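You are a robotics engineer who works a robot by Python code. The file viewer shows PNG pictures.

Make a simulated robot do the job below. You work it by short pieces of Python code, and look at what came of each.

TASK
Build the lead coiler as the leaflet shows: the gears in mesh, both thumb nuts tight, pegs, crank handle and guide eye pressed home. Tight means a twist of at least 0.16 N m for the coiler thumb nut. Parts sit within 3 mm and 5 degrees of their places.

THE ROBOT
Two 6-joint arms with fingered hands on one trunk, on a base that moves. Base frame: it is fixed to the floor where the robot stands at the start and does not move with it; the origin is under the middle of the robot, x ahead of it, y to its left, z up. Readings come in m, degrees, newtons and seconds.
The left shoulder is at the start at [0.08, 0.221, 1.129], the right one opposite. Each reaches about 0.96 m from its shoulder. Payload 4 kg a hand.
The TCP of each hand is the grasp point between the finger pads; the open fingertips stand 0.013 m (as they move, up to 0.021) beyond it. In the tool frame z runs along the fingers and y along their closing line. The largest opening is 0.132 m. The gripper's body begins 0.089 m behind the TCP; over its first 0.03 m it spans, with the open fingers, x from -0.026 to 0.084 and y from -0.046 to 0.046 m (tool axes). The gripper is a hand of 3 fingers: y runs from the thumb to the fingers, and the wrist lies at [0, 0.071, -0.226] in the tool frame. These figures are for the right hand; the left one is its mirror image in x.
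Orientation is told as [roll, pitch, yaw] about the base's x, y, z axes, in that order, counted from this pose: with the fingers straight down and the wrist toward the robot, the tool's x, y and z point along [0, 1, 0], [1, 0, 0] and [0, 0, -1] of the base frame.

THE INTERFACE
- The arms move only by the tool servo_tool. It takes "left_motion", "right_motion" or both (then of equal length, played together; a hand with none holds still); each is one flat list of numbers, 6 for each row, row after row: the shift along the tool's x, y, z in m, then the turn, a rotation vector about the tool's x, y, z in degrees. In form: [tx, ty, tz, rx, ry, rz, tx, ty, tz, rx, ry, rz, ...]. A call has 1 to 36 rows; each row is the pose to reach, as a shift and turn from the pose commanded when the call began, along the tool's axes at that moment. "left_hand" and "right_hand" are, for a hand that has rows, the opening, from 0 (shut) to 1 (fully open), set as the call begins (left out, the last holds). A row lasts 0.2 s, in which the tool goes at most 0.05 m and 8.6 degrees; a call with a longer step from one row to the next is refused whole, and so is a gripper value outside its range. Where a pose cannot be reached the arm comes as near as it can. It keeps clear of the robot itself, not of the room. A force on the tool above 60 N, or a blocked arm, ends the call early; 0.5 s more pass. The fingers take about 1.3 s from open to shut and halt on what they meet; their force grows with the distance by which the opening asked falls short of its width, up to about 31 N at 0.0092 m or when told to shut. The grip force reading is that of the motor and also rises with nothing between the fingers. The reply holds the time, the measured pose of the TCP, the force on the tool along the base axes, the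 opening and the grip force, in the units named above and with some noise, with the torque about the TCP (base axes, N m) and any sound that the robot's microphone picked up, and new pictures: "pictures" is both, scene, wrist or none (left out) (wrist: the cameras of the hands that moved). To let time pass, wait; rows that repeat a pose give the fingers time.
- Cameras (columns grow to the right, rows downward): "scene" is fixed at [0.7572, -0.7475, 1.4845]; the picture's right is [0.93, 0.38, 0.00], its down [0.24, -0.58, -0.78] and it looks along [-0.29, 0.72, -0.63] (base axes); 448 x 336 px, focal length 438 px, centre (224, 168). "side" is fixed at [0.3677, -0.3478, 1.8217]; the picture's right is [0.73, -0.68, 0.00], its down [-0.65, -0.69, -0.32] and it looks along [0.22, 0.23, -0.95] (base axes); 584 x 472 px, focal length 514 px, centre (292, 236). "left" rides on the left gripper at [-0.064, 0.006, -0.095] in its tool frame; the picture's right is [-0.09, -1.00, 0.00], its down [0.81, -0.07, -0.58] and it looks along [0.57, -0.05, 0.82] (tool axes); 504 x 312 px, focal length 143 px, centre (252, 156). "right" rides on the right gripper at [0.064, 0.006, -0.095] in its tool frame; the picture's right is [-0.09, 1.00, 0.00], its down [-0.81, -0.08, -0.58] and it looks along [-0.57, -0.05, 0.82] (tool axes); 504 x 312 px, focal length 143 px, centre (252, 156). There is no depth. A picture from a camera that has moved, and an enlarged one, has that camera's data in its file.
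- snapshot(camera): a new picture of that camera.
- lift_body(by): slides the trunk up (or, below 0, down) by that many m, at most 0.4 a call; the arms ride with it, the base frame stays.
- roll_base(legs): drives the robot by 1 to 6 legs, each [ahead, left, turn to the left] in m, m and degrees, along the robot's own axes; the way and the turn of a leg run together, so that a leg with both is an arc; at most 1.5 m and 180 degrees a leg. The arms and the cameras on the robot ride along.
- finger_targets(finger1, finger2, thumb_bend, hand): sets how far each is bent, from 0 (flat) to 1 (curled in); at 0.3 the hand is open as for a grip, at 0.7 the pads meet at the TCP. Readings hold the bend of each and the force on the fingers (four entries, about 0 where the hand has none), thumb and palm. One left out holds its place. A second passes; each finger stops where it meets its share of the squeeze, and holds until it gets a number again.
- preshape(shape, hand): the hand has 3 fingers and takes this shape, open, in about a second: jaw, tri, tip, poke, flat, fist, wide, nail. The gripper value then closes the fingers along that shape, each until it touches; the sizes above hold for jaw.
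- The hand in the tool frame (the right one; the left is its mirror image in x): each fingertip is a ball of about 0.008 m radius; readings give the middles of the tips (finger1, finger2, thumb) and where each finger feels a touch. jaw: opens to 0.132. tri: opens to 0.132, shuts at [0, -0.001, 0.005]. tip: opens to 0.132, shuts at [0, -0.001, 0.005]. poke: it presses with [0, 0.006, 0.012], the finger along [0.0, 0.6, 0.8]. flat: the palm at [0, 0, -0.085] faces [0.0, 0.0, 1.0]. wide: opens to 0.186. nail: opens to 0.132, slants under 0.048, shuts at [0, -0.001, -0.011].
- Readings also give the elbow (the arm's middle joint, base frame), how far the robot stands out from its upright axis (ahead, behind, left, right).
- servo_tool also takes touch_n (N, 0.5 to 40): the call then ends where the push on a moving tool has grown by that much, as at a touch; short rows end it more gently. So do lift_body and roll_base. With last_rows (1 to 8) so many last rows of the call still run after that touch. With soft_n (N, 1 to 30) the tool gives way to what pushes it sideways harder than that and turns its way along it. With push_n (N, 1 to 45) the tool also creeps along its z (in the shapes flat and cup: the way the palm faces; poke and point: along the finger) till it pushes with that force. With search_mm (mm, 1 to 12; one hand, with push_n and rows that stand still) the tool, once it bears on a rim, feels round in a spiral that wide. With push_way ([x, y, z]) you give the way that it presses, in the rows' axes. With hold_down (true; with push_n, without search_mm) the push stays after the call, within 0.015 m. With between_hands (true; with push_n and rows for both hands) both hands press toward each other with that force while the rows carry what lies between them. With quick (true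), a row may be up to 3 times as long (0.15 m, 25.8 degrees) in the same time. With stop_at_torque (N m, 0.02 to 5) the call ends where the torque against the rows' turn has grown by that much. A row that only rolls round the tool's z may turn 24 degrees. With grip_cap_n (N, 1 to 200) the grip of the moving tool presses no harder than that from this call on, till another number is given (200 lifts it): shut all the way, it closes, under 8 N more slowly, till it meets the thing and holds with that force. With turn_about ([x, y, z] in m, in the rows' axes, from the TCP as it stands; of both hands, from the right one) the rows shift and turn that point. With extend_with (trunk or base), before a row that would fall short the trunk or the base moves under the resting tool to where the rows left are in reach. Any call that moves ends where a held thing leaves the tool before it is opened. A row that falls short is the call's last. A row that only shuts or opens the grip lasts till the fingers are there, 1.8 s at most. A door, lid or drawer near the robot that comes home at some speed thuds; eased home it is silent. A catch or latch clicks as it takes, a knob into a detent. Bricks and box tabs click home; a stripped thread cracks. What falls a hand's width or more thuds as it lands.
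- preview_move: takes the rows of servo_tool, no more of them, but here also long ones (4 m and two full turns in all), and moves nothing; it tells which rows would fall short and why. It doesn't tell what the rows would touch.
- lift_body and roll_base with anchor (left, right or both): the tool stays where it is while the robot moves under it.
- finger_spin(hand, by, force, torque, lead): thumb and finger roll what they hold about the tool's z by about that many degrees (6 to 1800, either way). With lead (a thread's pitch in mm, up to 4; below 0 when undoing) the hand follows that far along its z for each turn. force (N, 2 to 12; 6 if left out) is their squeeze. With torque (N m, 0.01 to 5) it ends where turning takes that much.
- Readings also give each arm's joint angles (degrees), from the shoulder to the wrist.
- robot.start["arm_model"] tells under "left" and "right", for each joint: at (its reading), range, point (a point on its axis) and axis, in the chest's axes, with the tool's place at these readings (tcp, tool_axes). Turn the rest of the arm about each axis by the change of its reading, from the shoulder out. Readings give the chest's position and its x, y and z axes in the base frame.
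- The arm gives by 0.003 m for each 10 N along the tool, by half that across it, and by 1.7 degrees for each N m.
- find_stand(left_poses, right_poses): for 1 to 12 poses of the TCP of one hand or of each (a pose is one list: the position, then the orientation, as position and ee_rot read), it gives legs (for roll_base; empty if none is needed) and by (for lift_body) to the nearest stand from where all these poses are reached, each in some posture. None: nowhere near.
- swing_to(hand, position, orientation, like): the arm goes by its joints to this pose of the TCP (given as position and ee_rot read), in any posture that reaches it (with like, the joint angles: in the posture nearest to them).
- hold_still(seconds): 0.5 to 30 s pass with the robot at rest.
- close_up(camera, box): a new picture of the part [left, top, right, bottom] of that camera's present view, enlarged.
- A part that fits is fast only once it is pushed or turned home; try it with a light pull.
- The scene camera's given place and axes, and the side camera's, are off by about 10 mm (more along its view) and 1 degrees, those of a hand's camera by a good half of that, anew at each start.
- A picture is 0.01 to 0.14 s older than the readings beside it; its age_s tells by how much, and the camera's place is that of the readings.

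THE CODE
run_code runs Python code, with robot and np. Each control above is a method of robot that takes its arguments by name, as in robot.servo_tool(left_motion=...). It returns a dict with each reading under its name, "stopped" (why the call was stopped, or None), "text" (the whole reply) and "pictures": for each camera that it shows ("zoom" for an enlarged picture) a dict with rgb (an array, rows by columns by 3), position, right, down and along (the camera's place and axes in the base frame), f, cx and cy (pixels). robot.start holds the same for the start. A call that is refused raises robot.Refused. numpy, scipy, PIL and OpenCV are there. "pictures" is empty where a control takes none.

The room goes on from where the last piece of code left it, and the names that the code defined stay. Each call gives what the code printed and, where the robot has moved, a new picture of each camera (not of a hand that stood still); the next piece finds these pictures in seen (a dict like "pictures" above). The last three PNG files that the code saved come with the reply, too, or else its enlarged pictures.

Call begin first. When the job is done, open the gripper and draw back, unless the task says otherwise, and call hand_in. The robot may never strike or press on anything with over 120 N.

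Request:
begin()

```text
The code runs in /workdir/runs/start0.
clock: 0.0
left_position: [0.2819, 0.428, 0.5978]
left_ee_rot: [21.5, -19.5, -3.8]
left_force: [0.8, -0.9, 0.8]
left_wrist_torque: [-0.01, 0.0, 0.02]
left_width: 0.1322
left_finger_force: 0.1
left_shape: jaw
left_bend: [0.3, 0.3, 0.3]
left_finger forces: [0.0, 0.0, 0.1, 0.2, 0.1, 0.1]
left_fingertips: [[-0.0124, 0.0739, 0.0049], [0.012, 0.0742, 0.0046], [0.0002, -0.0751, 0.0038]]
left_joint angles: [33.2, -22.9, 0.0, 127.9, -28.3, -110.6, -34.8]
left_elbow: [-0.0092, 0.1617, 0.7684]
right_position: [0.2462, -0.2341, 1.1878]
right_ee_rot: [0.0, 0.1, 0.0]
right_force: [-0.4, 0.1, -1.0]
right_wrist_torque: [0.0, -0.02, -0.01]
right_width: 0.1317
right_finger_force: 0.1
right_shape: jaw
right_bend: [0.3, 0.3, 0.3]
right_finger forces: [0.0, 0.1, 0.0, 0.0, 0.0, 0.0]
right_fingertips: [[0.012, 0.0735, 0.0046], [-0.0116, 0.0743, 0.0047], [-0.0003, -0.0746, 0.0041]]
right_joint angles: [3.5, 80.1, 0.0, 130.4, 2.4, 109.6, -1.9]
right_elbow: [0.4571, -0.243, 1.1009]
trunk travel left (down, up): [-0.381, 0.459]
robot x, y, heading: [0.001, -0.0029, 0.1]
stands out: [0.529, 0.29, 0.447, 0.297]
chest position: [0.0023, -0.0002, 1.1286]
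chest axes: [[1.0, 0.0, -0.0018], [0.0, 1.0, 0.0], [0.0018, 0.0, 1.0]]
at 0 s; pictures: scene, right, left, side
```

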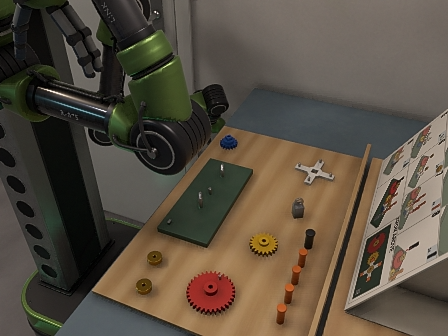

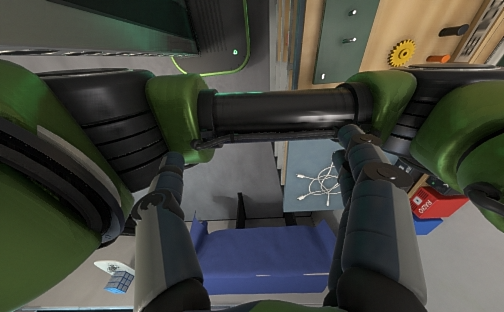

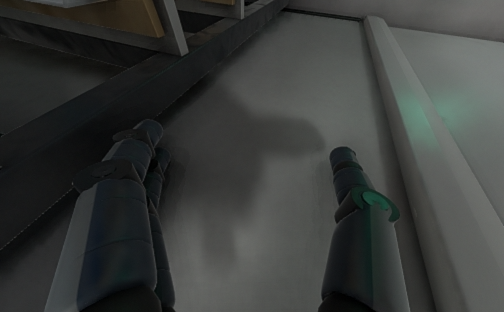

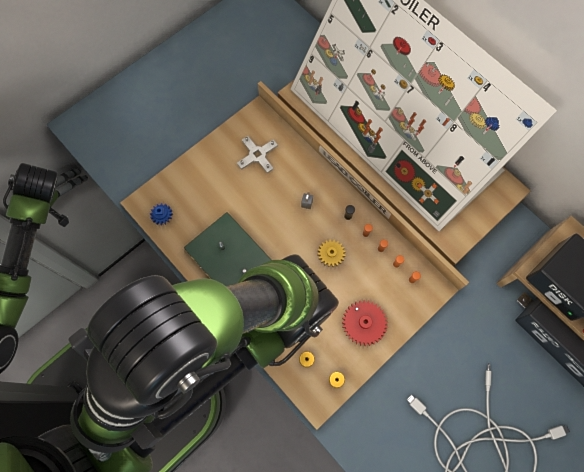

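```python
from PIL import Image
print(robot.start.keys())
for k,v in robot.start['pictures'].items():
    print(k,{a:b for a,b in v.items() if a!='rgb'})
print(robot.start['arm_model'])
r=robot.close_up(camera='side',box=[280,0,570,240])
print(r['text'])
print(r['pictures']['zoom']['rgb'].shape)
```

```text
dict_keys(['stopped', 'text', 'clock', 'left_position', 'left_ee_rot', 'left_force', 'left_wrist_torque', 'left_width', 'left_finger_force', 'left_shape', 'left_bend', 'left_finger forces', 'left_fingertips', 'left_joint angles', 'left_elbow', 'right_position', 'right_ee_rot', 'right_force', 'right_wrist_torque', 'right_width', 'right_finger_force', 'right_shape', 'right_bend', 'right_finger forces', 'right_fingertips', 'right_joint angles', 'right_elbow', 'trunk travel left (down, up)', 'robot x, y, heading', 'stands out', 'chest position', 'chest axes', 'pictures', 'arm_model'])
scene {'position': array([ 0.7572, -0.7475,  1.4845]), 'right': array([0.926 , 0.3775, 0.    ]), 'down': array([ 0.2365, -0.5801, -0.7795]), 'along': array([-0.2942,  0.7218, -0.6264]), 'f': 437.5, 'cx': 224.0, 'cy': 168.0, 'age_s': 0.015}
right {'position': array([ 0.2522, -0.1708,  1.2836]), 'right': array([ 0.9956, -0.0936, -0.0027]), 'down': array([-0.0751, -0.8151,  0.5746]), 'along': array([-0.0559, -0.5718, -0.8184]), 'f': 142.8, 'cx': 252.0, 'cy': 156.0, 'age_s': 0.031}
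left {'position': array([0.2603, 0.3363, 0.6611]), 'right': array([-0.9308, -0.0242, -0.3646]), 'down': array([-0.3125,  0.5699,  0.76  ]), 'along': array([ 0.1894,  0.8213, -0.5381]), 'f': 142.8, 'cx': 252.0, 'cy': 156.0, 'age_s': 0.026}
side {'position': array([ 0.3677, -0.3478,  1.8217]), 'right': array([ 0.7307, -0.6827,  0.    ]), 'down': array([-0.6468, -0.6923, -0.3199]), 'along': array([ 0.2184,  0.2338, -0.9474]), 'f': 514.5, 'cx': 292.0, 'cy': 236.0, 'age_s': 0.042}
{'left': {'at': [33.16, -22.89, 0.0, 127.95, -28.31, -110.6, -34.83], 'range': [[-107.0, 107.0], [-66.0, 124.0], [0.0, 0.0], [2.0, 147.0], [-164.0, 164.0], [-115.0, 115.0], [-172.0, 172.0]], 'point': [[0.0778, 0.2208, 0.1039], [0.078, 0.2208, 0.0003], [0.0416, 0.1969, -0.1034], [-0.0142, 0.1602, -0.3601], [0.0825, 0.2234, -0.3682], [0.2704, 0.3462, -0.3074], [0.2462, 0.3674, -0.3696]], 'axis': [[-0.0018, 0.0, 1.0], [0.547, -0.8371, 0.001], [0.0, 0.0, 0.0], [0.547, -0.8371, 0.001], [-0.8079, -0.5282, -0.2612], [0.5855, -0.6696, -0.457], [0.3465, -0.3029, 0.8878]], 'slides': [False, False, False, False, False, False, False], 'tcp': [0.2799, 0.4282, -0.529], 'tool_axes': [[-0.062, 0.937, 0.3439], [0.9397, -0.0613, 0.3364], [0.3362, 0.344, -0.8767]]}, 'right': {'at': [3.46, 80.08, 0.0, 130.43, 2.36, 109.56, -1.86], 'range': [[-107.0, 107.0], [-66.0, 124.0], [0.0, 0.0], [2.0, 147.0], [-164.0, 164.0], [-115.0, 115.0], [-172.0, 172.0]], 'point': [[0.0778, -0.2208, 0.1039], [0.078, -0.2208, 0.0003], [0.1887, -0.2275, -0.0189], [0.4533, -0.2435, -0.0263], [0.4303, -0.2421, 0.0872], [0.312, -0.235, 0.2874], [0.2672, -0.235, 0.2336]], 'axis': [[0.0018, 0.0, -1.0], [-0.0604, -0.9982, -0.0001], [0.0, 0.0, 0.0], [-0.0604, -0.9982, -0.0001], [-0.5083, 0.0307, 0.8606], [-0.025, -0.9995, 0.0208], [-0.6409, 0.0, -0.7676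]], 'slides': [False, False, False, False, False, False, False], 'tcp': [0.2419, -0.235, 0.0616], 'tool_axes': [[0.0, 1.0, 0.0], [1.0, 0.0, 0.0024], [0.0024, 0.0, -1.0]]}}
1.97 times; it has an f, cx and cy of its own
(472, 584, 3)
at 0 s; pictures: 002_zoom.png
```

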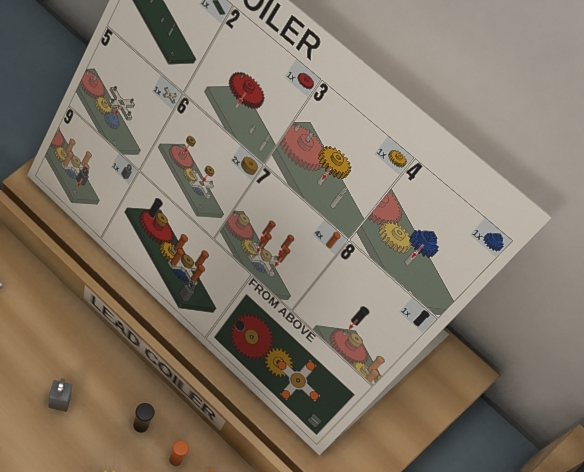

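```python
def zoom(cam,box,name=None):
    r=robot.close_up(camera=cam,box=box)
    p=r['pictures']['zoom']
    if name: Image.fromarray(p['rgb']).save(name)
    return p
def rot(p,ang,name):
    Image.fromarray(p['rgb']).rotate(ang,expand=True,resample=Image.BICUBIC).save(name)
rot(zoom('side',[325,0,445,97]),40,'a.png')
rot(zoom('side',[405,45,525,142]),40,'b.png')
rot(zoom('side',[290,25,410,122]),40,'c.png')
```

```text
at 0 s; pictures: a.png, b.png, c.png
```

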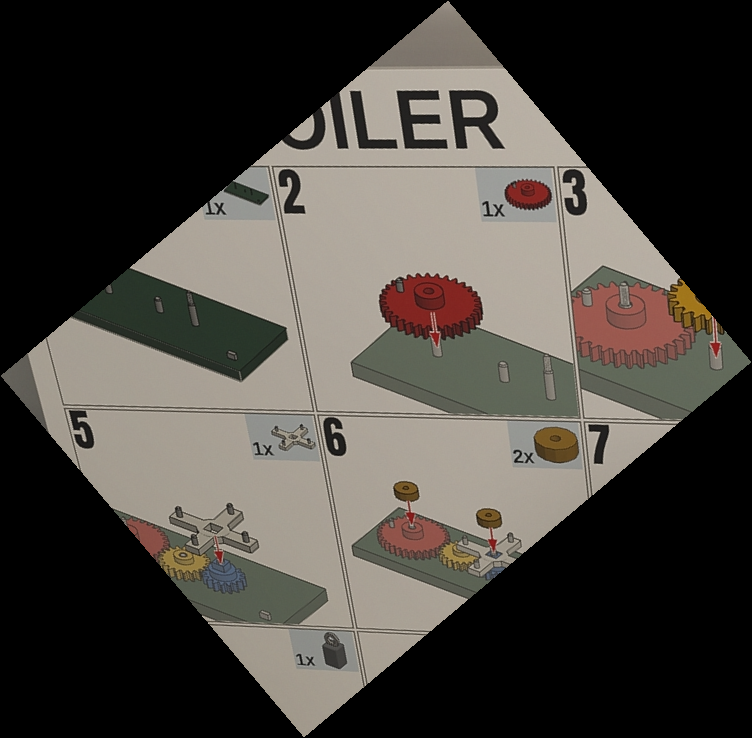

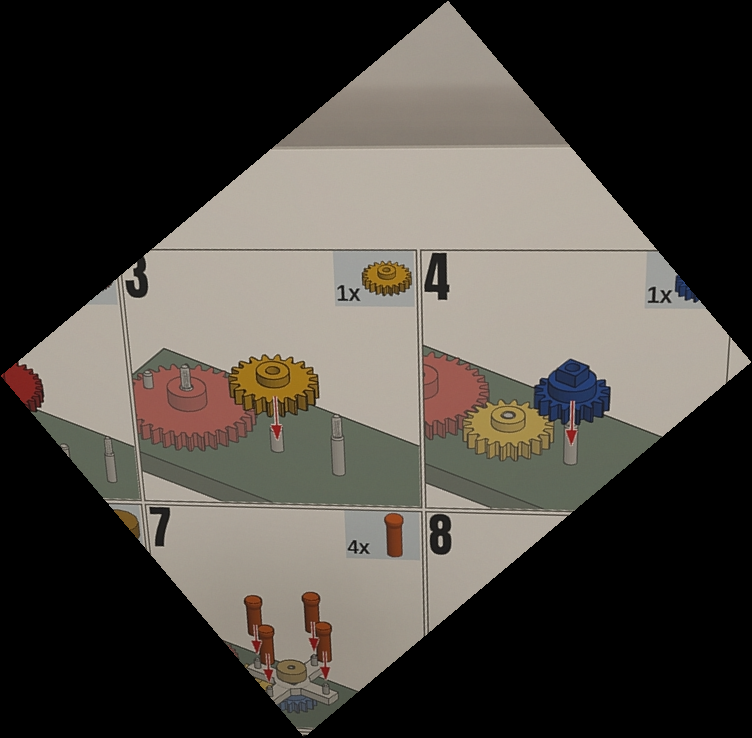

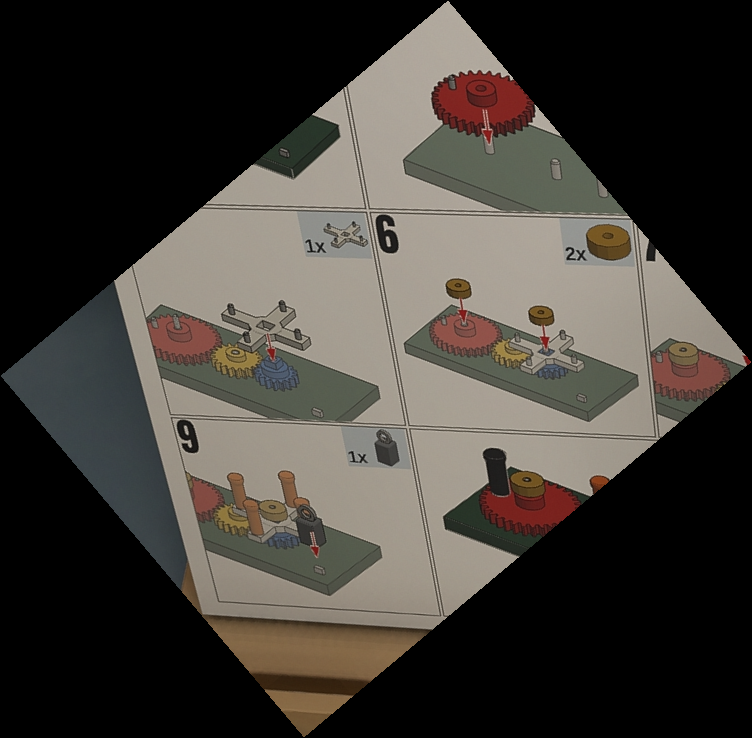

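```python
rot(zoom('side',[330,85,435,170]),40,'a.png')
rot(zoom('side',[375,135,490,228]),40,'b.png')
rot(zoom('side',[380,90,480,170]),40,'c.png')
```

```text
at 0 s; pictures: a.png, b.png, c.png
```

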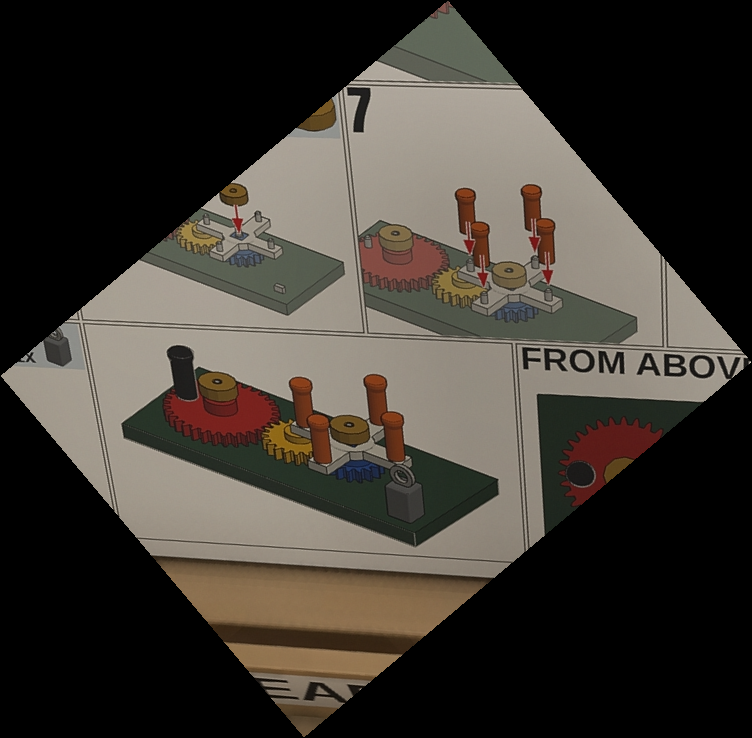

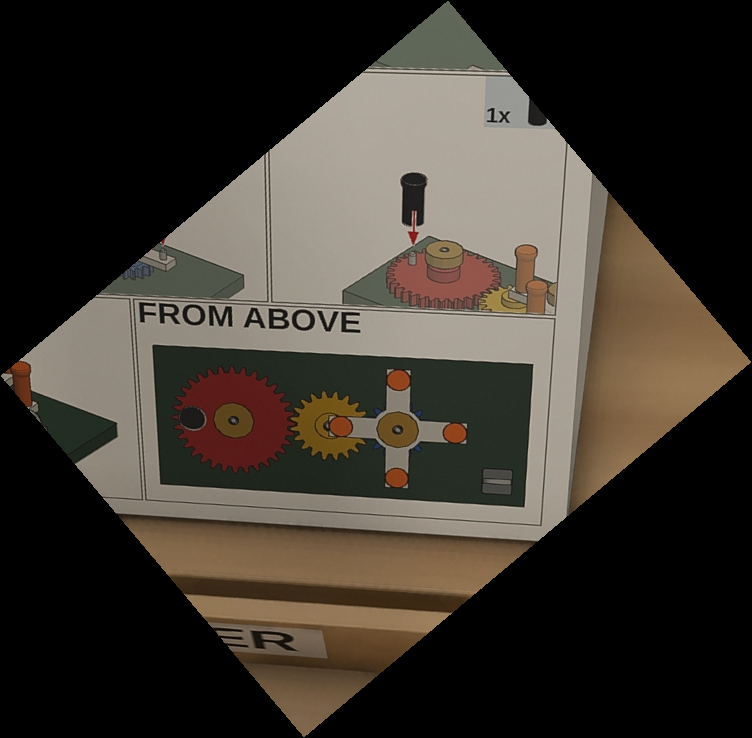

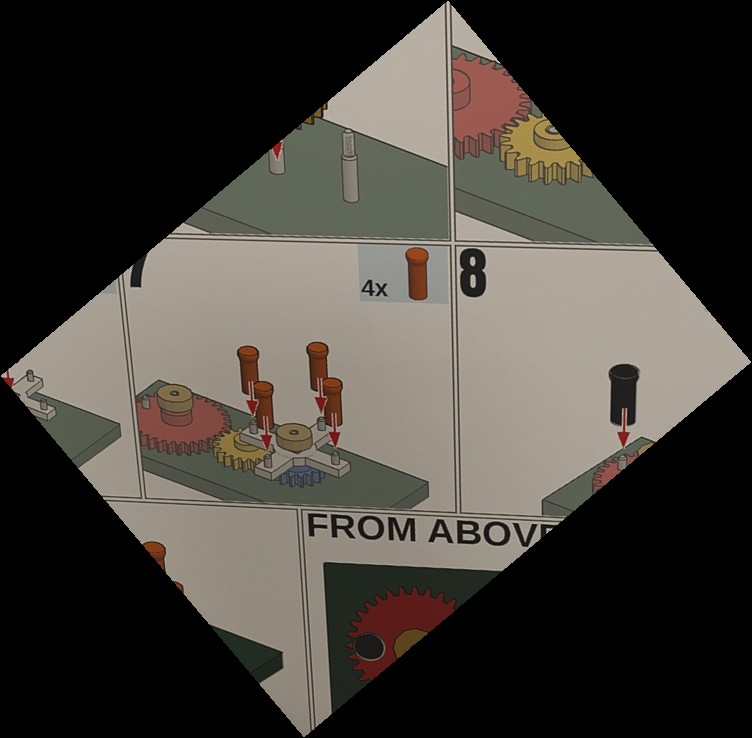

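```python
p=zoom('scene',[140,140,280,250],'a.png')
p=zoom('scene',[120,225,260,330],'b.png')
p=zoom('scene',[230,150,360,330],'c.png')
```

```text
at 0 s; pictures: a.png, b.png, c.png
```

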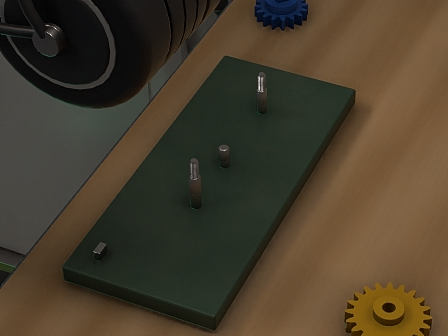

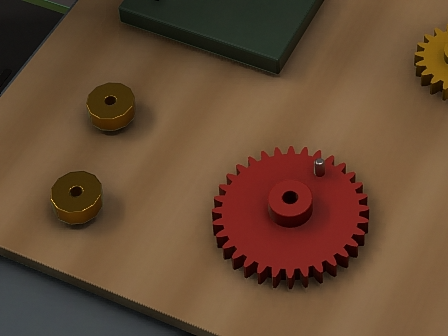

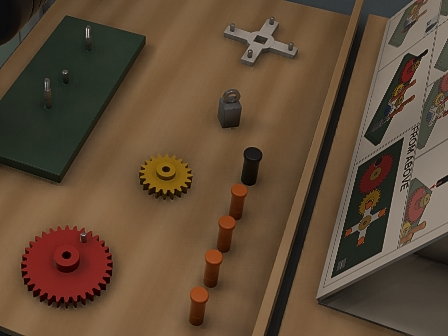

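```python
from scipy.spatial.transform import Rotation as Rot
import cv2, time
np.set_printoptions(precision=4,suppress=True,linewidth=150)
R0=np.array([[0,1,0],[1,0,0],[0,0,-1.]]).T
def Rof(e): return Rot.from_euler('xyz',e,degrees=True).as_matrix()@R0
def eof(R): return Rot.from_matrix(R@R0.T).as_euler('xyz',degrees=True)
def ray(p,u,v):
    d=np.array(p['along'])+np.array(p['right'])*(u-p['cx'])/p['f']+np.array(p['down'])*(v-p['cy'])/p['f']
    return np.array(p['position']),d/np.linalg.norm(d)
def onz(p,u,v,z):
    o,d=ray(p,u,v); return o+d*(z-o[2])/d[2]
def tri(rays):
    A=np.zeros((3,3));b=np.zeros(3)
    for o,d in rays:
        M=np.eye(3)-np.outer(d,d);A+=M;b+=M@o
    x=np.linalg.solve(A,b)
    return x,[float(np.linalg.norm((np.eye(3)-np.outer(d,d))@(x-o))) for o,d in rays]
def proj(p,X):
    d=np.array(X)-np.array(p['position'])
    z=d@np.array(p['along'])
    return np.array([p['cx']+p['f']*(d@np.array(p['right']))/z,p['cy']+p['f']*(d@np.array(p['down']))/z])
S=robot.start['pictures']
for n,a,b in [('red',(210.6,287),(366,321.5)),('yellow',(264,240.5),(332,252)),('blue',(229,138),(161,213)),('nut1',(154,256),(307,359)),('nut2',(143,284.5),(337,380)),('cross',(314.5,171),(257,153.5)),('handle',(310.5,232),(350,209)),('peg1',(303,252),(368,227)),('peg4',(282,307),(417,275)),('eye',(299,200),(307,197)),('axleR',(222,163),(221,243))]:
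    print(n,*tri([ray(S['scene'],*a),ray(S['side'],*b)]))
p=zoom('side',[130,120,330,280],'a.png')
p=zoom('side',[280,180,440,400],'b.png')
```

```text
red [ 0.5699 -0.3321  0.8614] [0.006469269943517416, 0.006469269943517489]
yellow [ 0.6198 -0.1908  0.8536] [0.0067589019043047885, 0.006758901904304824]
blue [0.4277 0.1061 0.8493] [0.004708687374065712, 0.004708687374065683]
nut1 [ 0.4439 -0.3058  0.8553] [0.005531978483230461, 0.005531978483230385]
nut2 [ 0.4581 -0.3697  0.8574] [0.005232524325431154, 0.005232524325431088]
cross [0.6595 0.0771 0.8365] [0.008330273504300233, 0.008330273504300474]
handle [ 0.7003 -0.1561  0.8762] [0.008033360148863232, 0.008033360148863505]
peg1 [ 0.6995 -0.2067  0.8741] [0.00866087506389304, 0.008660875063892947]
peg4 [ 0.6965 -0.3371  0.8823] [0.0075071709308905, 0.007507170930890525]
eye [ 0.6571 -0.0791  0.8763] [0.006942093673160102, 0.006942093673159931]
axleR [ 0.4696 -0.0388  0.8868] [0.00603073635570514, 0.006030736355705197]
at 0 s; pictures: a.png, b.png
```

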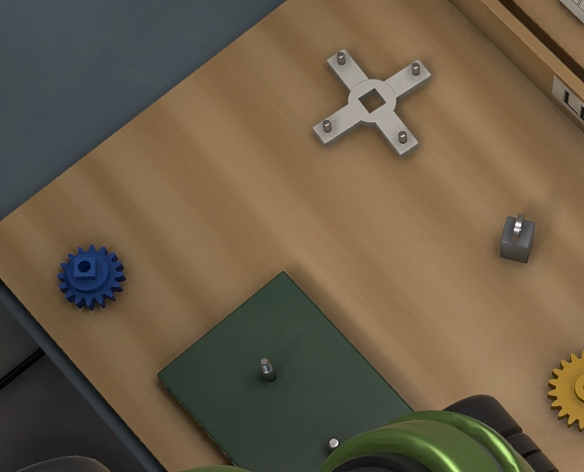

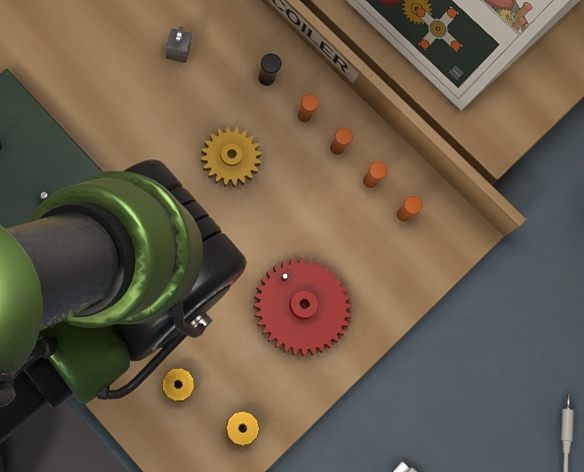

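```python
AM=robot.start['arm_model']
def fk(side,q,allpts=False):
    m=AM[side]; R=np.eye(3); t=np.zeros(3); pts=[]
    for i in range(7):
        a=np.array(m['axis'][i]); p=np.array(m['point'][i])
        pts.append(R@p+t)
        if np.linalg.norm(a)<.5: continue
        Ri=Rot.from_rotvec(a/np.linalg.norm(a)*np.radians(q[i]-m['at'][i])).as_matrix()
        t=R@(p-Ri@p)+t; R=R@Ri
    P=R@np.array(m['tcp'])+t; RR=R@np.array(m['tool_axes']).T
    return (P,RR,pts) if allpts else (P,RR)
from scipy.optimize import least_squares
def ik(side,P,R,chest,q0=None,n=12):
    rg=np.array(AM[side]['range']); idx=[0,1,3,4,5,6]; sols=[]
    rng=np.random.default_rng(0)
    def f(x):
        q=np.zeros(7);q[idx]=x
        p,r=fk(side,q)
        return np.r_[(p+chest-P)*10,Rot.from_matrix(r@R.T).as_rotvec()]
    for k in range(n):
        x0=np.clip(np.array(q0)[idx],rg[idx,0]+.1,rg[idx,1]-.1) if (q0 is not None and k==0) else rng.uniform(rg[idx,0],rg[idx,1])
        s=least_squares(f,x0,bounds=(rg[idx,0],rg[idx,1]),x_scale=50,max_nfev=60)
        if s.cost<1e-5:
            q=np.zeros(7);q[idx]=s.x
            if not any(np.abs(q-a).max()<2 for a in sols): sols.append(q)
    return sols
t0=time.time()
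for cz in [1.13,1.3,1.45]:
  ch=np.array([0.002,0,cz])
  for yaw in [0,45,90,135,180,-135,-90,-45]:
    ss=ik('right',np.array([0.48,-0.12,0.88]),Rof([0,0,yaw]),ch,n=5)
    print(cz,yaw,[(np.round(q).astype(int).tolist(),np.round(fk('right',q,True)[2][3]+ch,2).tolist()) for q in ss])
print(time.time()-t0)
```

```text
1.13 0 []
1.13 45 []
1.13 90 []
1.13 135 []
1.13 180 []
1.13 -135 []
1.13 -90 []
1.13 -45 []
1.3 0 []
1.3 45 []
1.3 90 []
1.3 135 [([-23, 7, 0, 119, -38, -105, -129], [0.16, -0.19, 0.93]), ([-23, 7, 0, 119, 142, 105, 51], [0.16, -0.19, 0.93])]
1.3 180 []
1.3 -135 [([-8, 3, 0, 124, 23, -93, 152], [0.14, -0.21, 0.93]), ([-8, 3, 0, 124, -157, 93, -28], [0.14, -0.21, 0.93])]
1.3 -90 [([-4, 10, 0, 116, 45, -114, 117], [0.18, -0.21, 0.94]), ([-4, 10, 0, 116, -135, 114, -63], [0.18, -0.21, 0.94])]
1.3 -45 []
1.45 0 []
1.45 45 []
1.45 90 [([-23, 8, 0, 91, 140, 112, 102], [0.16, -0.18, 1.08])]
1.45 135 [([-23, 0, 0, 101, -37, -85, -114], [0.12, -0.21, 1.08]), ([-23, 0, 0, 101, 143, 85, 66], [0.12, -0.21, 1.08])]
1.45 180 []
1.45 -135 [([-8, -4, 0, 106, -156, 70, -39], [0.09, -0.22, 1.07])]
1.45 -90 [([-4, 3, 0, 98, 40, -96, 100], [0.14, -0.22, 1.08]), ([-4, 3, 0, 98, -140, 96, -80], [0.14, -0.22, 1.08])]
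1.45 -45 []
7.106152296066284
at 0 s; pictures: none, as the robot has not moved
```

```python
for n,uv in [('table corner',(48,127)),('table far',(225,0)),('table front',(330,460)),('board FL',(121,203)),('board FR',(319,429)),('board BL',(258,95)),('board BR',(462,290))]:
    print(n,onz(S['side'],*uv,0.83),onz(S['side'],*uv,0.84))
for n,uv in [('table corner',(258,87)),('board FL',(224,125)),('board FR',(92,291)),('plate',(211,158)),('plate',(253,169)),('plate',(207,243)),('plate',(158,227))]:
    print(n,onz(S['scene'],*uv,0.83),onz(S['scene'],*uv,0.855))
p=zoom('side',[0,100,200,330],'a.png')
p=zoom('scene',[140,40,300,160],'b.png')
```

```text
table corner [0.3777 0.4462 0.83  ] [0.3776 0.4382 0.84  ]
table far [0.8878 0.4452 0.83  ] [0.8826 0.4372 0.84  ]
table front [ 0.3593 -0.4555  0.83  ] [ 0.3594 -0.4544  0.84  ]
board FL [0.3859 0.1926 0.83  ] [0.3857 0.1872 0.84  ]
board FR [ 0.3808 -0.4051  0.83  ] [ 0.3807 -0.4046  0.84  ]
board BL [0.7684 0.1928 0.83  ] [0.7644 0.1873 0.84  ]
board BR [ 0.7639 -0.4129  0.83  ] [ 0.7599 -0.4123  0.84  ]
table corner [0.396  0.4181 0.83  ] [0.4098 0.3736 0.855 ]
board FL [0.3793 0.1797 0.83  ] [0.3937 0.1442 0.855 ]
board FR [ 0.3647 -0.4032  0.83  ] [ 0.3797 -0.4163  0.855 ]
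plate [0.4054 0.031  0.83  ] [0.4188 0.0012 0.855 ]
plate [0.5152 0.0292 0.83  ] [ 0.5244 -0.0004  0.855 ]
plate [ 0.5078 -0.2242  0.83  ] [ 0.5173 -0.2442  0.855 ]
plate [ 0.3975 -0.2226  0.83  ] [ 0.4113 -0.2427  0.855 ]
at 0 s; pictures: a.png, b.png
```

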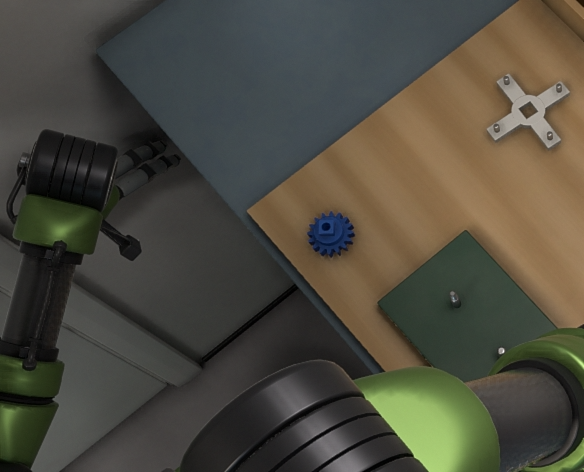

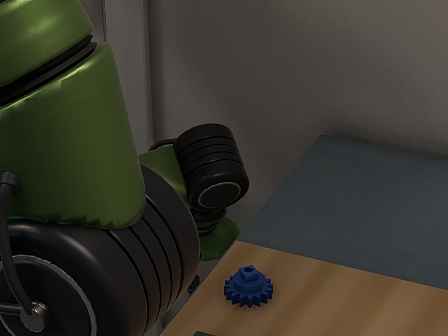

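```python
def rodr(a,th):
    K=np.array([[0,-a[2],a[1]],[a[2],0,-a[0]],[-a[1],a[0],0]]);return np.eye(3)+np.sin(th)*K+(1-np.cos(th))*K@K
IDX=[0,1,3,4,5,6]
AX={s:[np.array(a)/max(np.linalg.norm(a),1e-9) for a in AM[s]['axis']] for s in AM}
PT={s:np.array(AM[s]['point']) for s in AM}
def fkj(side,q):
    m=AM[side];R=np.eye(3);t=np.zeros(3);ps=[];as_=[]
    for i in IDX:
        a=AX[side][i];p=PT[side][i];ps.append(R@p+t);as_.append(R@a)
        Ri=rodr(a,np.radians(q[i]-m['at'][i]));t=R@(p-Ri@p)+t;R=R@Ri
    P=R@np.array(m['tcp'])+t;RR=R@np.array(m['tool_axes']).T
    ps=np.array(ps);as_=np.array(as_)
    return P,RR,np.vstack([np.cross(as_,P-ps).T,as_.T]),ps
def ik1(side,P,R,cz,q0,it=25):
    q=np.array(q0,float);ch=np.array([0.002,0,cz])
    for k in range(it):
        p,r,J,ps=fkj(side,q)
        e=np.r_[P-ch-p,cv2.Rodrigues(R@r.T)[0].ravel()]
        if np.abs(e).max()<2e-4: return q
        dq=np.linalg.solve(J.T@J+1e-4*np.eye(6),J.T@e)
        dq*=min(1,.5/np.abs(dq).max());q[IDX]+=np.degrees(dq)
    return None
def margin(side,q):
    rg=np.array(AM[side]['range'])[IDX];x=np.array(q)[IDX]
    return np.minimum(x-rg[:,0],rg[:,1]-x).min()
def yawmap(side,P,cz,q0,y0):
    out={}
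    for sgn in (1,-1):
        q=q0
        for y in range(y0,y0+sgn*361,sgn*10):
            qn=ik1(side,P,Rof([0,0,y]),cz,q)
            if qn is None: break
            q=qn
            if margin(side,q)>2: out[y]=q
    ys=sorted(out);segs=[]
    for y in ys:
        if segs and y-segs[-1][1]==10: segs[-1][1]=y
        else: segs.append([y,y])
    return segs
t0=time.time()
for P in [(0.47,-0.12,0.87),(0.47,-0.12,0.97),(0.57,-0.33,0.86),(0.70,-0.3,0.87),(0.43,0.1,0.86),(0.66,0.08,0.85)]:
  for cz in [1.35,1.45,1.52,1.58]:
    print(P,cz,'A',yawmap('right',np.array(P),cz,[-23,0,0,101,-37,-85,-114],130),'B',yawmap('right',np.array(P),cz,[-23,0,0,101,143,85,66],130),'C',yawmap('right',np.array(P),cz,[-8,0,0,101,-156,70,-39],-130))
print(time.time()-t0)
```

```text
(0.47, -0.12, 0.87) 1.35 A [[-150, -80], [110, 180]] B [[110, 170]] C [[-140, -80]]
(0.47, -0.12, 0.87) 1.45 A [[-150, -60], [90, 180]] B [[90, 170]] C [[-140, -60]]
(0.47, -0.12, 0.87) 1.52 A [[-150, -40], [70, 180]] B [[70, 170]] C [[-140, -40]]
(0.47, -0.12, 0.87) 1.58 A [[-160, 180]] B [[50, 170]] C [[-150, -20]]
(0.47, -0.12, 0.97) 1.35 A [[-150, -110], [140, 180]] B [[140, 170]] C [[-140, -110]]
(0.47, -0.12, 0.97) 1.45 A [[-150, -80], [110, 180]] B [[110, 170]] C [[-140, -80]]
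(0.47, -0.12, 0.97) 1.52 A [[-150, -70], [100, 180]] B [[100, 170]] C [[-140, -70]]
(0.47, -0.12, 0.97) 1.58 A [[-150, -60], [90, 180]] B [[80, 170]] C [[-140, -60]]
(0.57, -0.33, 0.86) 1.35 A [[-180, -100], [80, 150]] B [[80, 140]] C [[-160, -100]]
(0.57, -0.33, 0.86) 1.45 A [[-180, -70], [50, 160]] B [[50, 140]] C [[-170, -70]]
(0.57, -0.33, 0.86) 1.52 A [[-180, 160]] B [[20, 140]] C [[-170, -50]]
(0.57, -0.33, 0.86) 1.58 A [[70, 160]] B [[70, 150]] C [[-170, -90]]
(0.7, -0.3, 0.87) 1.35 A [[50, 160]] B [[50, 140]] C [[-160, -60]]
(0.7, -0.3, 0.87) 1.45 A [[90, 160]] B [[90, 150]] C [[-160, -100]]
(0.7, -0.3, 0.87) 1.52 A [[130, 160]] B [[130, 150]] C []
(0.7, -0.3, 0.87) 1.58 A [] B [] C []
(0.43, 0.1, 0.86) 1.35 A [[-120, -50], [130, 210]] B [[130, 190]] C [[-110, -50]]
(0.43, 0.1, 0.86) 1.45 A [[-130, -20], [110, 210]] B [[110, 200]] C [[-110, -20]]
(0.43, 0.1, 0.86) 1.52 A [[-130, 30], [60, 210]] B [[80, 200]] C [[-110, 10]]
(0.43, 0.1, 0.86) 1.58 A [[100, 210]] B [[100, 200]] C [[-120, -10]]
(0.66, 0.08, 0.85) 1.35 A [[110, 190]] B [[110, 180]] C [[-130, -60]]
(0.66, 0.08, 0.85) 1.45 A [] B [] C [[-130, -100]]
(0.66, 0.08, 0.85) 1.52 A [] B [] C []
(0.66, 0.08, 0.85) 1.58 A [] B [] C []
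4.95744776725769
at 0 s; pictures: none, as the robot has not moved
```

```python
r=robot.servo_tool(left_motion=[0]*6,left_hand=0.15)
print(r['left_width'],r['left_fingertips'])
r=robot.lift_body(by=0.31)
print(r['text'])
```

```text
0.0187 [[-0.0122, 0.0151, 0.0041], [0.0121, 0.0148, 0.0046], [0.0002, -0.0159, 0.0029]]
clock: 6.6
left_position: [0.2828, 0.4274, 0.9068]
left_ee_rot: [21.3, -19.4, -3.8]
left_force: [-0.1, 0.0, 0.2]
left_wrist_torque: [0.0, 0.02, 0.01]
left_width: 0.0184
left_finger_force: 0.1
left_shape: jaw
left_bend: [0.64, 0.64, 0.64]
left_finger forces: [0.0, 0.0, 0.1, 0.1, 0.0, 0.0]
left_fingertips: [[-0.0119, 0.0165, 0.0051], [0.0123, 0.0174, 0.005], [0.0002, -0.0184, 0.004]]
left_joint angles: [33.1, -22.9, 0.0, 127.9, -28.4, -110.7, -34.9]
left_elbow: [-0.0138, 0.1583, 1.0753]
right_position: [0.247, -0.2345, 1.4978]
right_ee_rot: [0.0, 0.1, 0.0]
right_force: [-0.5, 0.9, -0.8]
right_wrist_torque: [-0.01, -0.01, 0.02]
right_width: 0.1317
right_finger_force: 0.1
right_shape: jaw
right_bend: [0.3, 0.3, 0.3]
right_finger forces: [0.0, 0.0, 0.1, 0.0, 0.1, 0.1]
right_fingertips: [[0.012, 0.0735, 0.0046], [-0.0116, 0.0743, 0.0047], [-0.0003, -0.0746, 0.0041]]
right_joint angles: [3.4, 80.1, 0.0, 130.4, 2.3, 109.5, -1.8]
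right_elbow: [0.4549, -0.242, 1.4105]
trunk travel left (down, up): [-0.691, 0.149]
robot x, y, heading: [0.001, -0.0029, 0.1]
stands out: [0.53, 0.29, 0.451, 0.297]
chest position: [0.0039, 0.0001, 1.4372]
chest axes: [[1.0, 0.0, -0.0018], [0.0, 1.0, 0.0], [0.0018, 0.0, 1.0]]
at 7 s; pictures: scene, right, left, side
```

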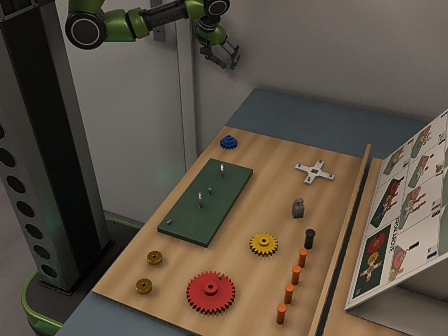

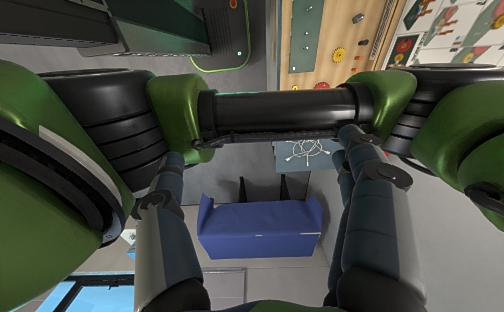

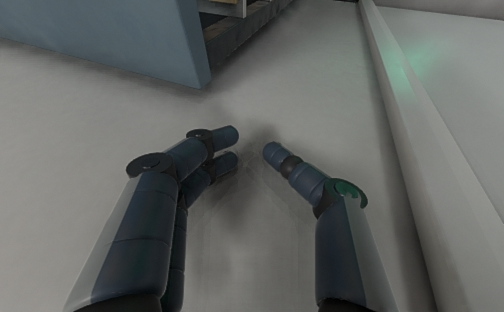

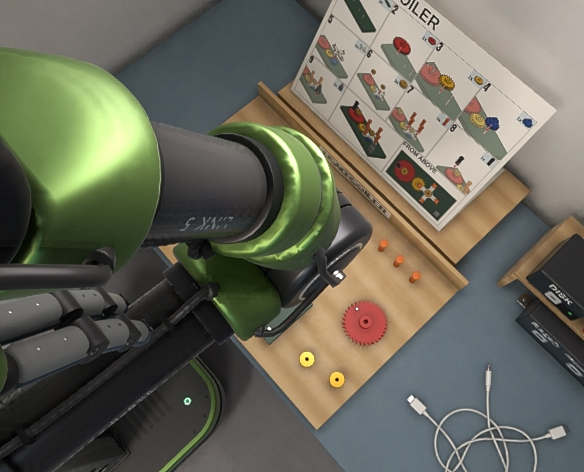

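```python
P=np.array([0.50,-0.22,1.03])
q=ik1('right',P,Rof([0,0,-125]),1.437,[-8,0,0,101,25,-85,140]);print(q)
try:
    r=robot.swing_to(hand='right',position=P.tolist(),orientation=[0,0,-125],like=q.tolist())
    print(r['text'])
except robot.Refused as e: print('refused',e)
```

```text
[   8.5638    8.3345    0.      120.1391   36.5034 -104.7229  133.6224]
clock: 13.6
left_position: [0.2834, 0.4275, 0.9098]
left_ee_rot: [21.3, -19.4, -3.8]
left_force: [0.5, -0.5, 0.0]
left_wrist_torque: [-0.02, -0.02, 0.01]
left_width: 0.0184
left_finger_force: 0.2
left_shape: jaw
left_bend: [0.64, 0.64, 0.64]
left_finger forces: [0.1, 0.1, 0.0, 0.0, 0.0, 0.1]
left_fingertips: [[-0.0119, 0.0165, 0.0051], [0.0123, 0.0174, 0.005], [0.0002, -0.0184, 0.004]]
left_joint angles: [33.0, -22.8, 0.0, 128.1, -28.4, -110.9, -34.9]
left_elbow: [-0.0134, 0.1615, 1.0743]
right_position: [0.4997, -0.2204, 1.0292]
right_ee_rot: [0.0, -0.2, -125.2]
right_force: [-0.7, 0.7, -0.1]
right_wrist_torque: [-0.01, -0.02, -0.03]
right_width: 0.1317
right_finger_force: 0.0
right_shape: jaw
right_bend: [0.3, 0.3, 0.3]
right_finger forces: [0.1, 0.0, 0.0, 0.0, 0.0, 0.0]
right_fingertips: [[0.012, 0.0735, 0.0046], [-0.0116, 0.0743, 0.0047], [-0.0003, -0.0746, 0.0041]]
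right_joint angles: [8.5, 8.4, 0.0, 120.3, 36.4, -104.8, 133.8]
right_elbow: [0.1724, -0.2348, 1.0736]
trunk travel left (down, up): [-0.691, 0.149]
robot x, y, heading: [0.001, -0.0029, 0.1]
stands out: [0.576, 0.29, 0.451, 0.333]
chest position: [0.0022, -0.0016, 1.4374]
chest axes: [[1.0, 0.0, -0.0014], [0.0, 1.0, 0.0], [0.0014, 0.0, 1.0]]
at 14 s; pictures: scene, right, side
```

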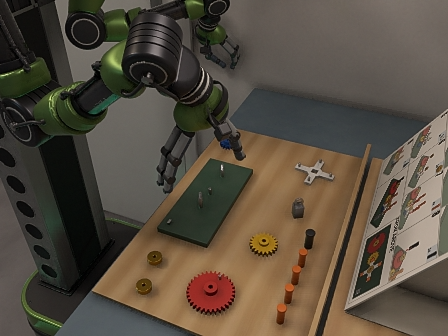

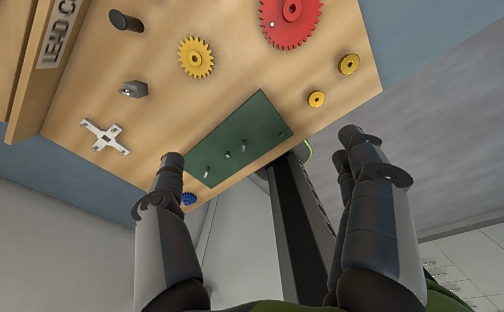

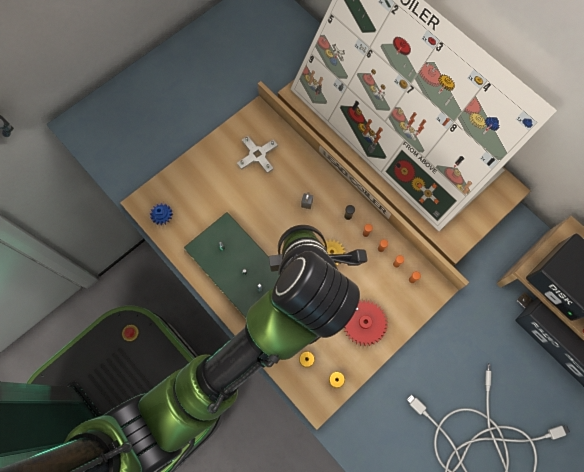

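```python
for sh in ['tip','tri','nail']:
    r=robot.preshape(shape=sh,hand='right')
    print(sh,r['right_width'],r['right_fingertips'],r['right_bend'])
    for o in [0.6,0.35,0.25,0.15,0.08]:
        r=robot.servo_tool(right_motion=[0]*18,right_hand=o)
        print('  ',o,r['right_width'],r['right_fingertips'],r['right_bend'],r['right_position'],r['right_ee_rot'])
r=robot.servo_tool(right_motion=[0]*18,right_hand=0.25,pictures='wrist')
print(r['text'])
```

```text
tip 0.1317 [[0.012, 0.0735, 0.0046], [-0.0116, 0.0743, 0.0047], [-0.0003, -0.0746, 0.0041]] [0.3, 0.3, 0.3]
   0.6 0.0806 [[0.0122, 0.0482, 0.0045], [-0.0117, 0.0474, 0.0051], [-0.0004, -0.0484, 0.0041]] [0.46, 0.46, 0.46] [0.4997, -0.2203, 1.0292] [-0.2, 0.1, -125.1]
   0.35 0.0462 [[0.0127, 0.031, 0.005], [-0.0116, 0.0311, 0.0051], [0.0002, -0.0326, 0.0026]] [0.56, 0.56, 0.56] [0.4997, -0.2204, 1.0292] [-0.1, -0.1, -125.2]
   0.25 0.0321 [[0.0116, 0.0243, 0.0049], [-0.0113, 0.0242, 0.0044], [0.0009, -0.0249, 0.0039]] [0.6, 0.6, 0.6] [0.4997, -0.2204, 1.0292] [-0.1, -0.1, -125.2]
   0.15 0.0189 [[0.0123, 0.0171, 0.0051], [-0.0122, 0.0171, 0.0045], [-0.0004, -0.0193, 0.0044]] [0.64, 0.64, 0.64] [0.4997, -0.2204, 1.0292] [-0.1, -0.1, -125.2]
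   0.08 0.0104 [[0.0123, 0.0125, 0.0052], [-0.0114, 0.0131, 0.0051], [-0.0003, -0.0144, 0.0039]] [0.67, 0.67, 0.67] [0.4997, -0.2204, 1.0292] [-0.1, -0.1, -125.2]
tri 0.1309 [[0.0114, 0.0718, 0.0067], [-0.0119, 0.0723, 0.0051], [0.0001, -0.0741, 0.0039]] [0.31, 0.31, 0.31]
   0.6 0.0813 [[0.0123, 0.048, 0.0053], [-0.0126, 0.0476, 0.0049], [-0.0001, -0.0487, 0.0048]] [0.46, 0.46, 0.44] [0.4997, -0.2204, 1.0292] [-0.1, -0.1, -125.2]
   0.35 0.0455 [[0.0112, 0.0312, 0.0061], [-0.0121, 0.03, 0.0057], [-0.0004, -0.0317, 0.0035]] [0.56, 0.56, 0.56] [0.4997, -0.2203, 1.0292] [-0.1, 0.0, -125.1]
   0.25 0.0338 [[0.0125, 0.0255, 0.0057], [-0.0122, 0.0254, 0.0051], [-0.0004, -0.0258, 0.0041]] [0.6, 0.6, 0.6] [0.4997, -0.2204, 1.0292] [-0.1, 0.0, -125.2]
   0.15 0.0193 [[0.0115, 0.0168, 0.0057], [-0.0119, 0.0167, 0.0051], [0.0002, -0.0186, 0.0035]] [0.64, 0.64, 0.64] [0.4997, -0.2203, 1.0292] [-0.1, -0.2, -125.1]
   0.08 0.01 [[0.0123, 0.0128, 0.0048], [-0.012, 0.0131, 0.005], [0.0005, -0.0147, 0.0042]] [0.67, 0.67, 0.67] [0.4997, -0.2204, 1.0292] [-0.1, -0.1, -125.2]
nail 0.1304 [[0.0118, 0.0723, 0.0053], [-0.0128, 0.0724, 0.0055], [-0.0004, -0.0742, 0.0046]] [0.31, 0.31, 0.3]
   0.6 0.0811 [[0.012, 0.049, 0.0046], [-0.0125, 0.0483, 0.0051], [0.0, -0.0495, 0.0052]] [0.46, 0.46, 0.45] [0.4997, -0.2204, 1.0292] [-0.1, -0.1, -125.2]
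   0.35 0.046 [[0.0119, 0.0312, -0.0108], [-0.0133, 0.031, -0.0106], [-0.0002, -0.0319, -0.0125]] [0.6, 0.6, 0.48] [0.4997, -0.2203, 1.0292] [-0.1, -0.1, -125.2]
   0.25 0.033 [[0.0126, 0.0243, -0.0095], [-0.0118, 0.0258, -0.0102], [-0.0003, -0.0261, -0.0119]] [0.64, 0.64, 0.48] [0.4997, -0.2203, 1.0292] [-0.1, -0.1, -125.2]
   0.15 0.0188 [[0.0124, 0.0176, -0.01], [-0.0125, 0.0179, -0.0103], [-0.0004, -0.019, -0.0113]] [0.69, 0.69, 0.49] [0.4997, -0.2204, 1.0292] [0.0, -0.1, -125.1]
   0.08 0.0089 [[0.0115, 0.0112, -0.0115], [-0.0127, 0.0122, -0.0112], [0.0, -0.0136, -0.0126]] [0.73, 0.73, 0.54] [0.4997, -0.2204, 1.0292] [0.0, -0.1, -125.1]
clock: 39.4
left_position: [0.2834, 0.4275, 0.9098]
left_ee_rot: [21.3, -19.4, -3.8]
left_force: [-0.9, 0.1, -0.2]
left_mean force: [-0.02, -0.02, -0.09]
left_wrist_torque: [-0.02, 0.0, -0.02]
left_width: 0.0184
left_finger_force: 0.1
left_shape: jaw
left_bend: [0.64, 0.64, 0.64]
left_finger forces: [0.1, 0.0, 0.0, 0.0, 0.1, 0.1]
left_fingertips: [[-0.0119, 0.0165, 0.0051], [0.0123, 0.0174, 0.005], [0.0002, -0.0184, 0.004]]
left_joint angles: [33.0, -22.8, 0.0, 128.1, -28.4, -110.9, -34.9]
left_elbow: [-0.0134, 0.1615, 1.0743]
right_position: [0.4997, -0.2204, 1.0292]
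right_ee_rot: [-0.1, -0.1, -125.2]
right_force: [-0.1, -0.5, -0.6]
right_mean force: [0.18, -0.11, -0.16]
right_wrist_torque: [0.03, 0.01, -0.05]
right_width: 0.0332
right_finger_force: 0.2
right_shape: nail
right_bend: [0.65, 0.65, 0.48]
right_finger forces: [0.1, 0.0, 0.1, 0.0, 0.0, 0.0]
right_fingertips: [[0.0116, 0.0235, -0.0111], [-0.0122, 0.0235, -0.0109], [-0.0002, -0.0262, -0.0119]]
right_joint angles: [8.5, 8.4, 0.0, 120.3, 36.4, -104.8, 133.8]
right_elbow: [0.1724, -0.2348, 1.0736]
right joints allow a turn about the tool's z of: [40.0, -20.0]
trunk travel left (down, up): [-0.691, 0.149]
robot x, y, heading: [0.001, -0.0029, 0.1]
stands out: [0.576, 0.29, 0.451, 0.333]
chest position: [0.0021, -0.0016, 1.4374]
chest axes: [[1.0, 0.0, -0.0014], [0.0, 1.0, 0.0], [0.0014, 0.0, 1.0]]
at 39 s; pictures: scene, right, side
```

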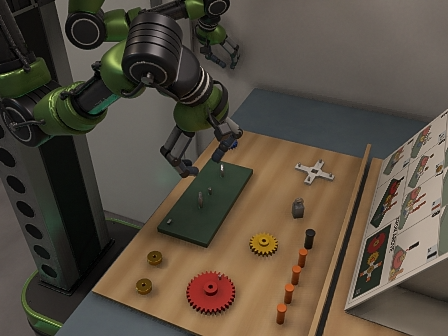

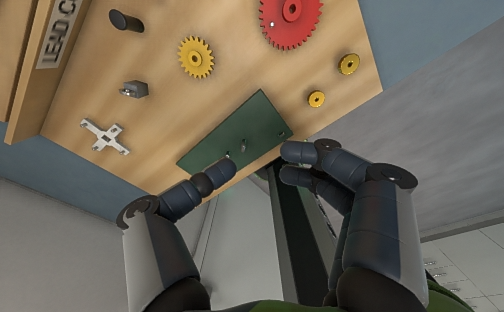

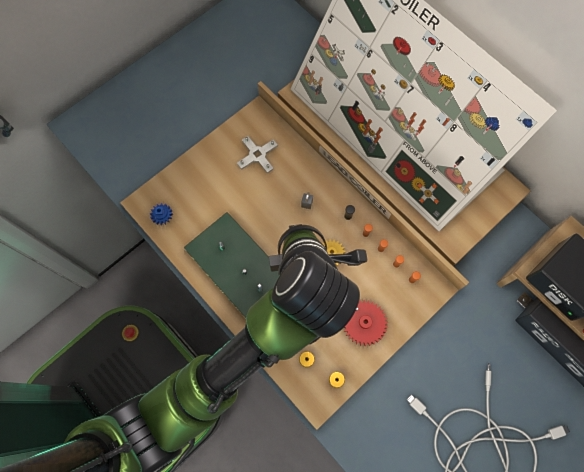

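```python
ST={'r':r}
def upd(r):
    if 'right_position' in r: ST['r']=r
    return r
def pose(side='right'):
    r=ST['r'];return np.array(r[side+'_position']),Rof(r[side+'_ee_rot'])
def brief(r=None,side='right'):
    r=r or ST['r']
    print(side[0],'P',r[side+'_position'],'e',r[side+'_ee_rot'],'F',r.get(side+'_mean force',r[side+'_force']),'T',r[side+'_wrist_torque'],'w',r[side+'_width'],'gf',r[side+'_finger_force'],'stop',r['stopped'], {k:v for k,v in r.items() if 'sound' in k or 'heard' in k})
def rows_to(P,R,side='right',step=0.03,ang=6,hold=1):
    p0,r0=pose(side)
    d=r0.T@(np.array(P)-p0); w=Rot.from_matrix(r0.T@R).as_rotvec(degrees=True)
    n=int(max(1,np.ceil(np.linalg.norm(d)/step),np.ceil(np.linalg.norm(w)/ang)))
    n=min(n,36-hold)
    rows=[np.r_[d*k/n,w*k/n] for k in range(1,n+1)]+[np.r_[d,w]]*hold
    return np.concatenate(rows).tolist()
def move(P,e=None,side='right',step=0.03,ang=6,hold=1,hand=None,fix=0,**kw):
    R=pose(side)[1] if e is None else (Rof(e) if np.ndim(e)==1 else e)
    a={side+'_motion':rows_to(P,R,side,step,ang,hold)}
    if hand is not None: a[side+'_hand']=hand
    r=upd(robot.servo_tool(**a,**kw))
    if r['stopped']: print('STOPPED:',r['stopped']); return r
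    for k in range(fix):
        p,rr=pose(side)
        if np.linalg.norm(p-P)<0.00025 and Rot.from_matrix(rr.T@R).magnitude()<np.radians(.25): break
        r=upd(robot.servo_tool(**{side+'_motion':rows_to(P,R,side,step,ang,1)}))
    if np.linalg.norm(pose(side)[0]-P)>0.003 and 'push_n' not in kw: print('SHORT by',pose(side)[0]-P)
    return r
r=upd(robot.preshape(shape='jaw',hand='right'))
r=move([0.50,-0.16,0.96],[0,0,-125],fix=1);brief()
p=zoom('right',[150,20,402,176],'a.png')
print({a:b for a,b in p.items() if a!='rgb'})
```

```text
r P [0.5001, -0.1605, 0.9587] e [0.1, 0.0, -125.1] F [0.1, -0.1, -1.3] T [-0.01, 0.0, -0.03] w 0.1321 gf 0.1 stop None {}
{'position': array([ 0.5478, -0.2021,  1.0541]), 'right': array([-0.6503, -0.7597, -0.0004]), 'down': array([-0.6219,  0.5319,  0.5747]), 'along': array([-0.4365,  0.374 , -0.8183]), 'f': 285.5, 'cx': 204.0, 'cy': 272.0, 'age_s': 0.032}
at 42 s; pictures: scene, right, side, a.png
```

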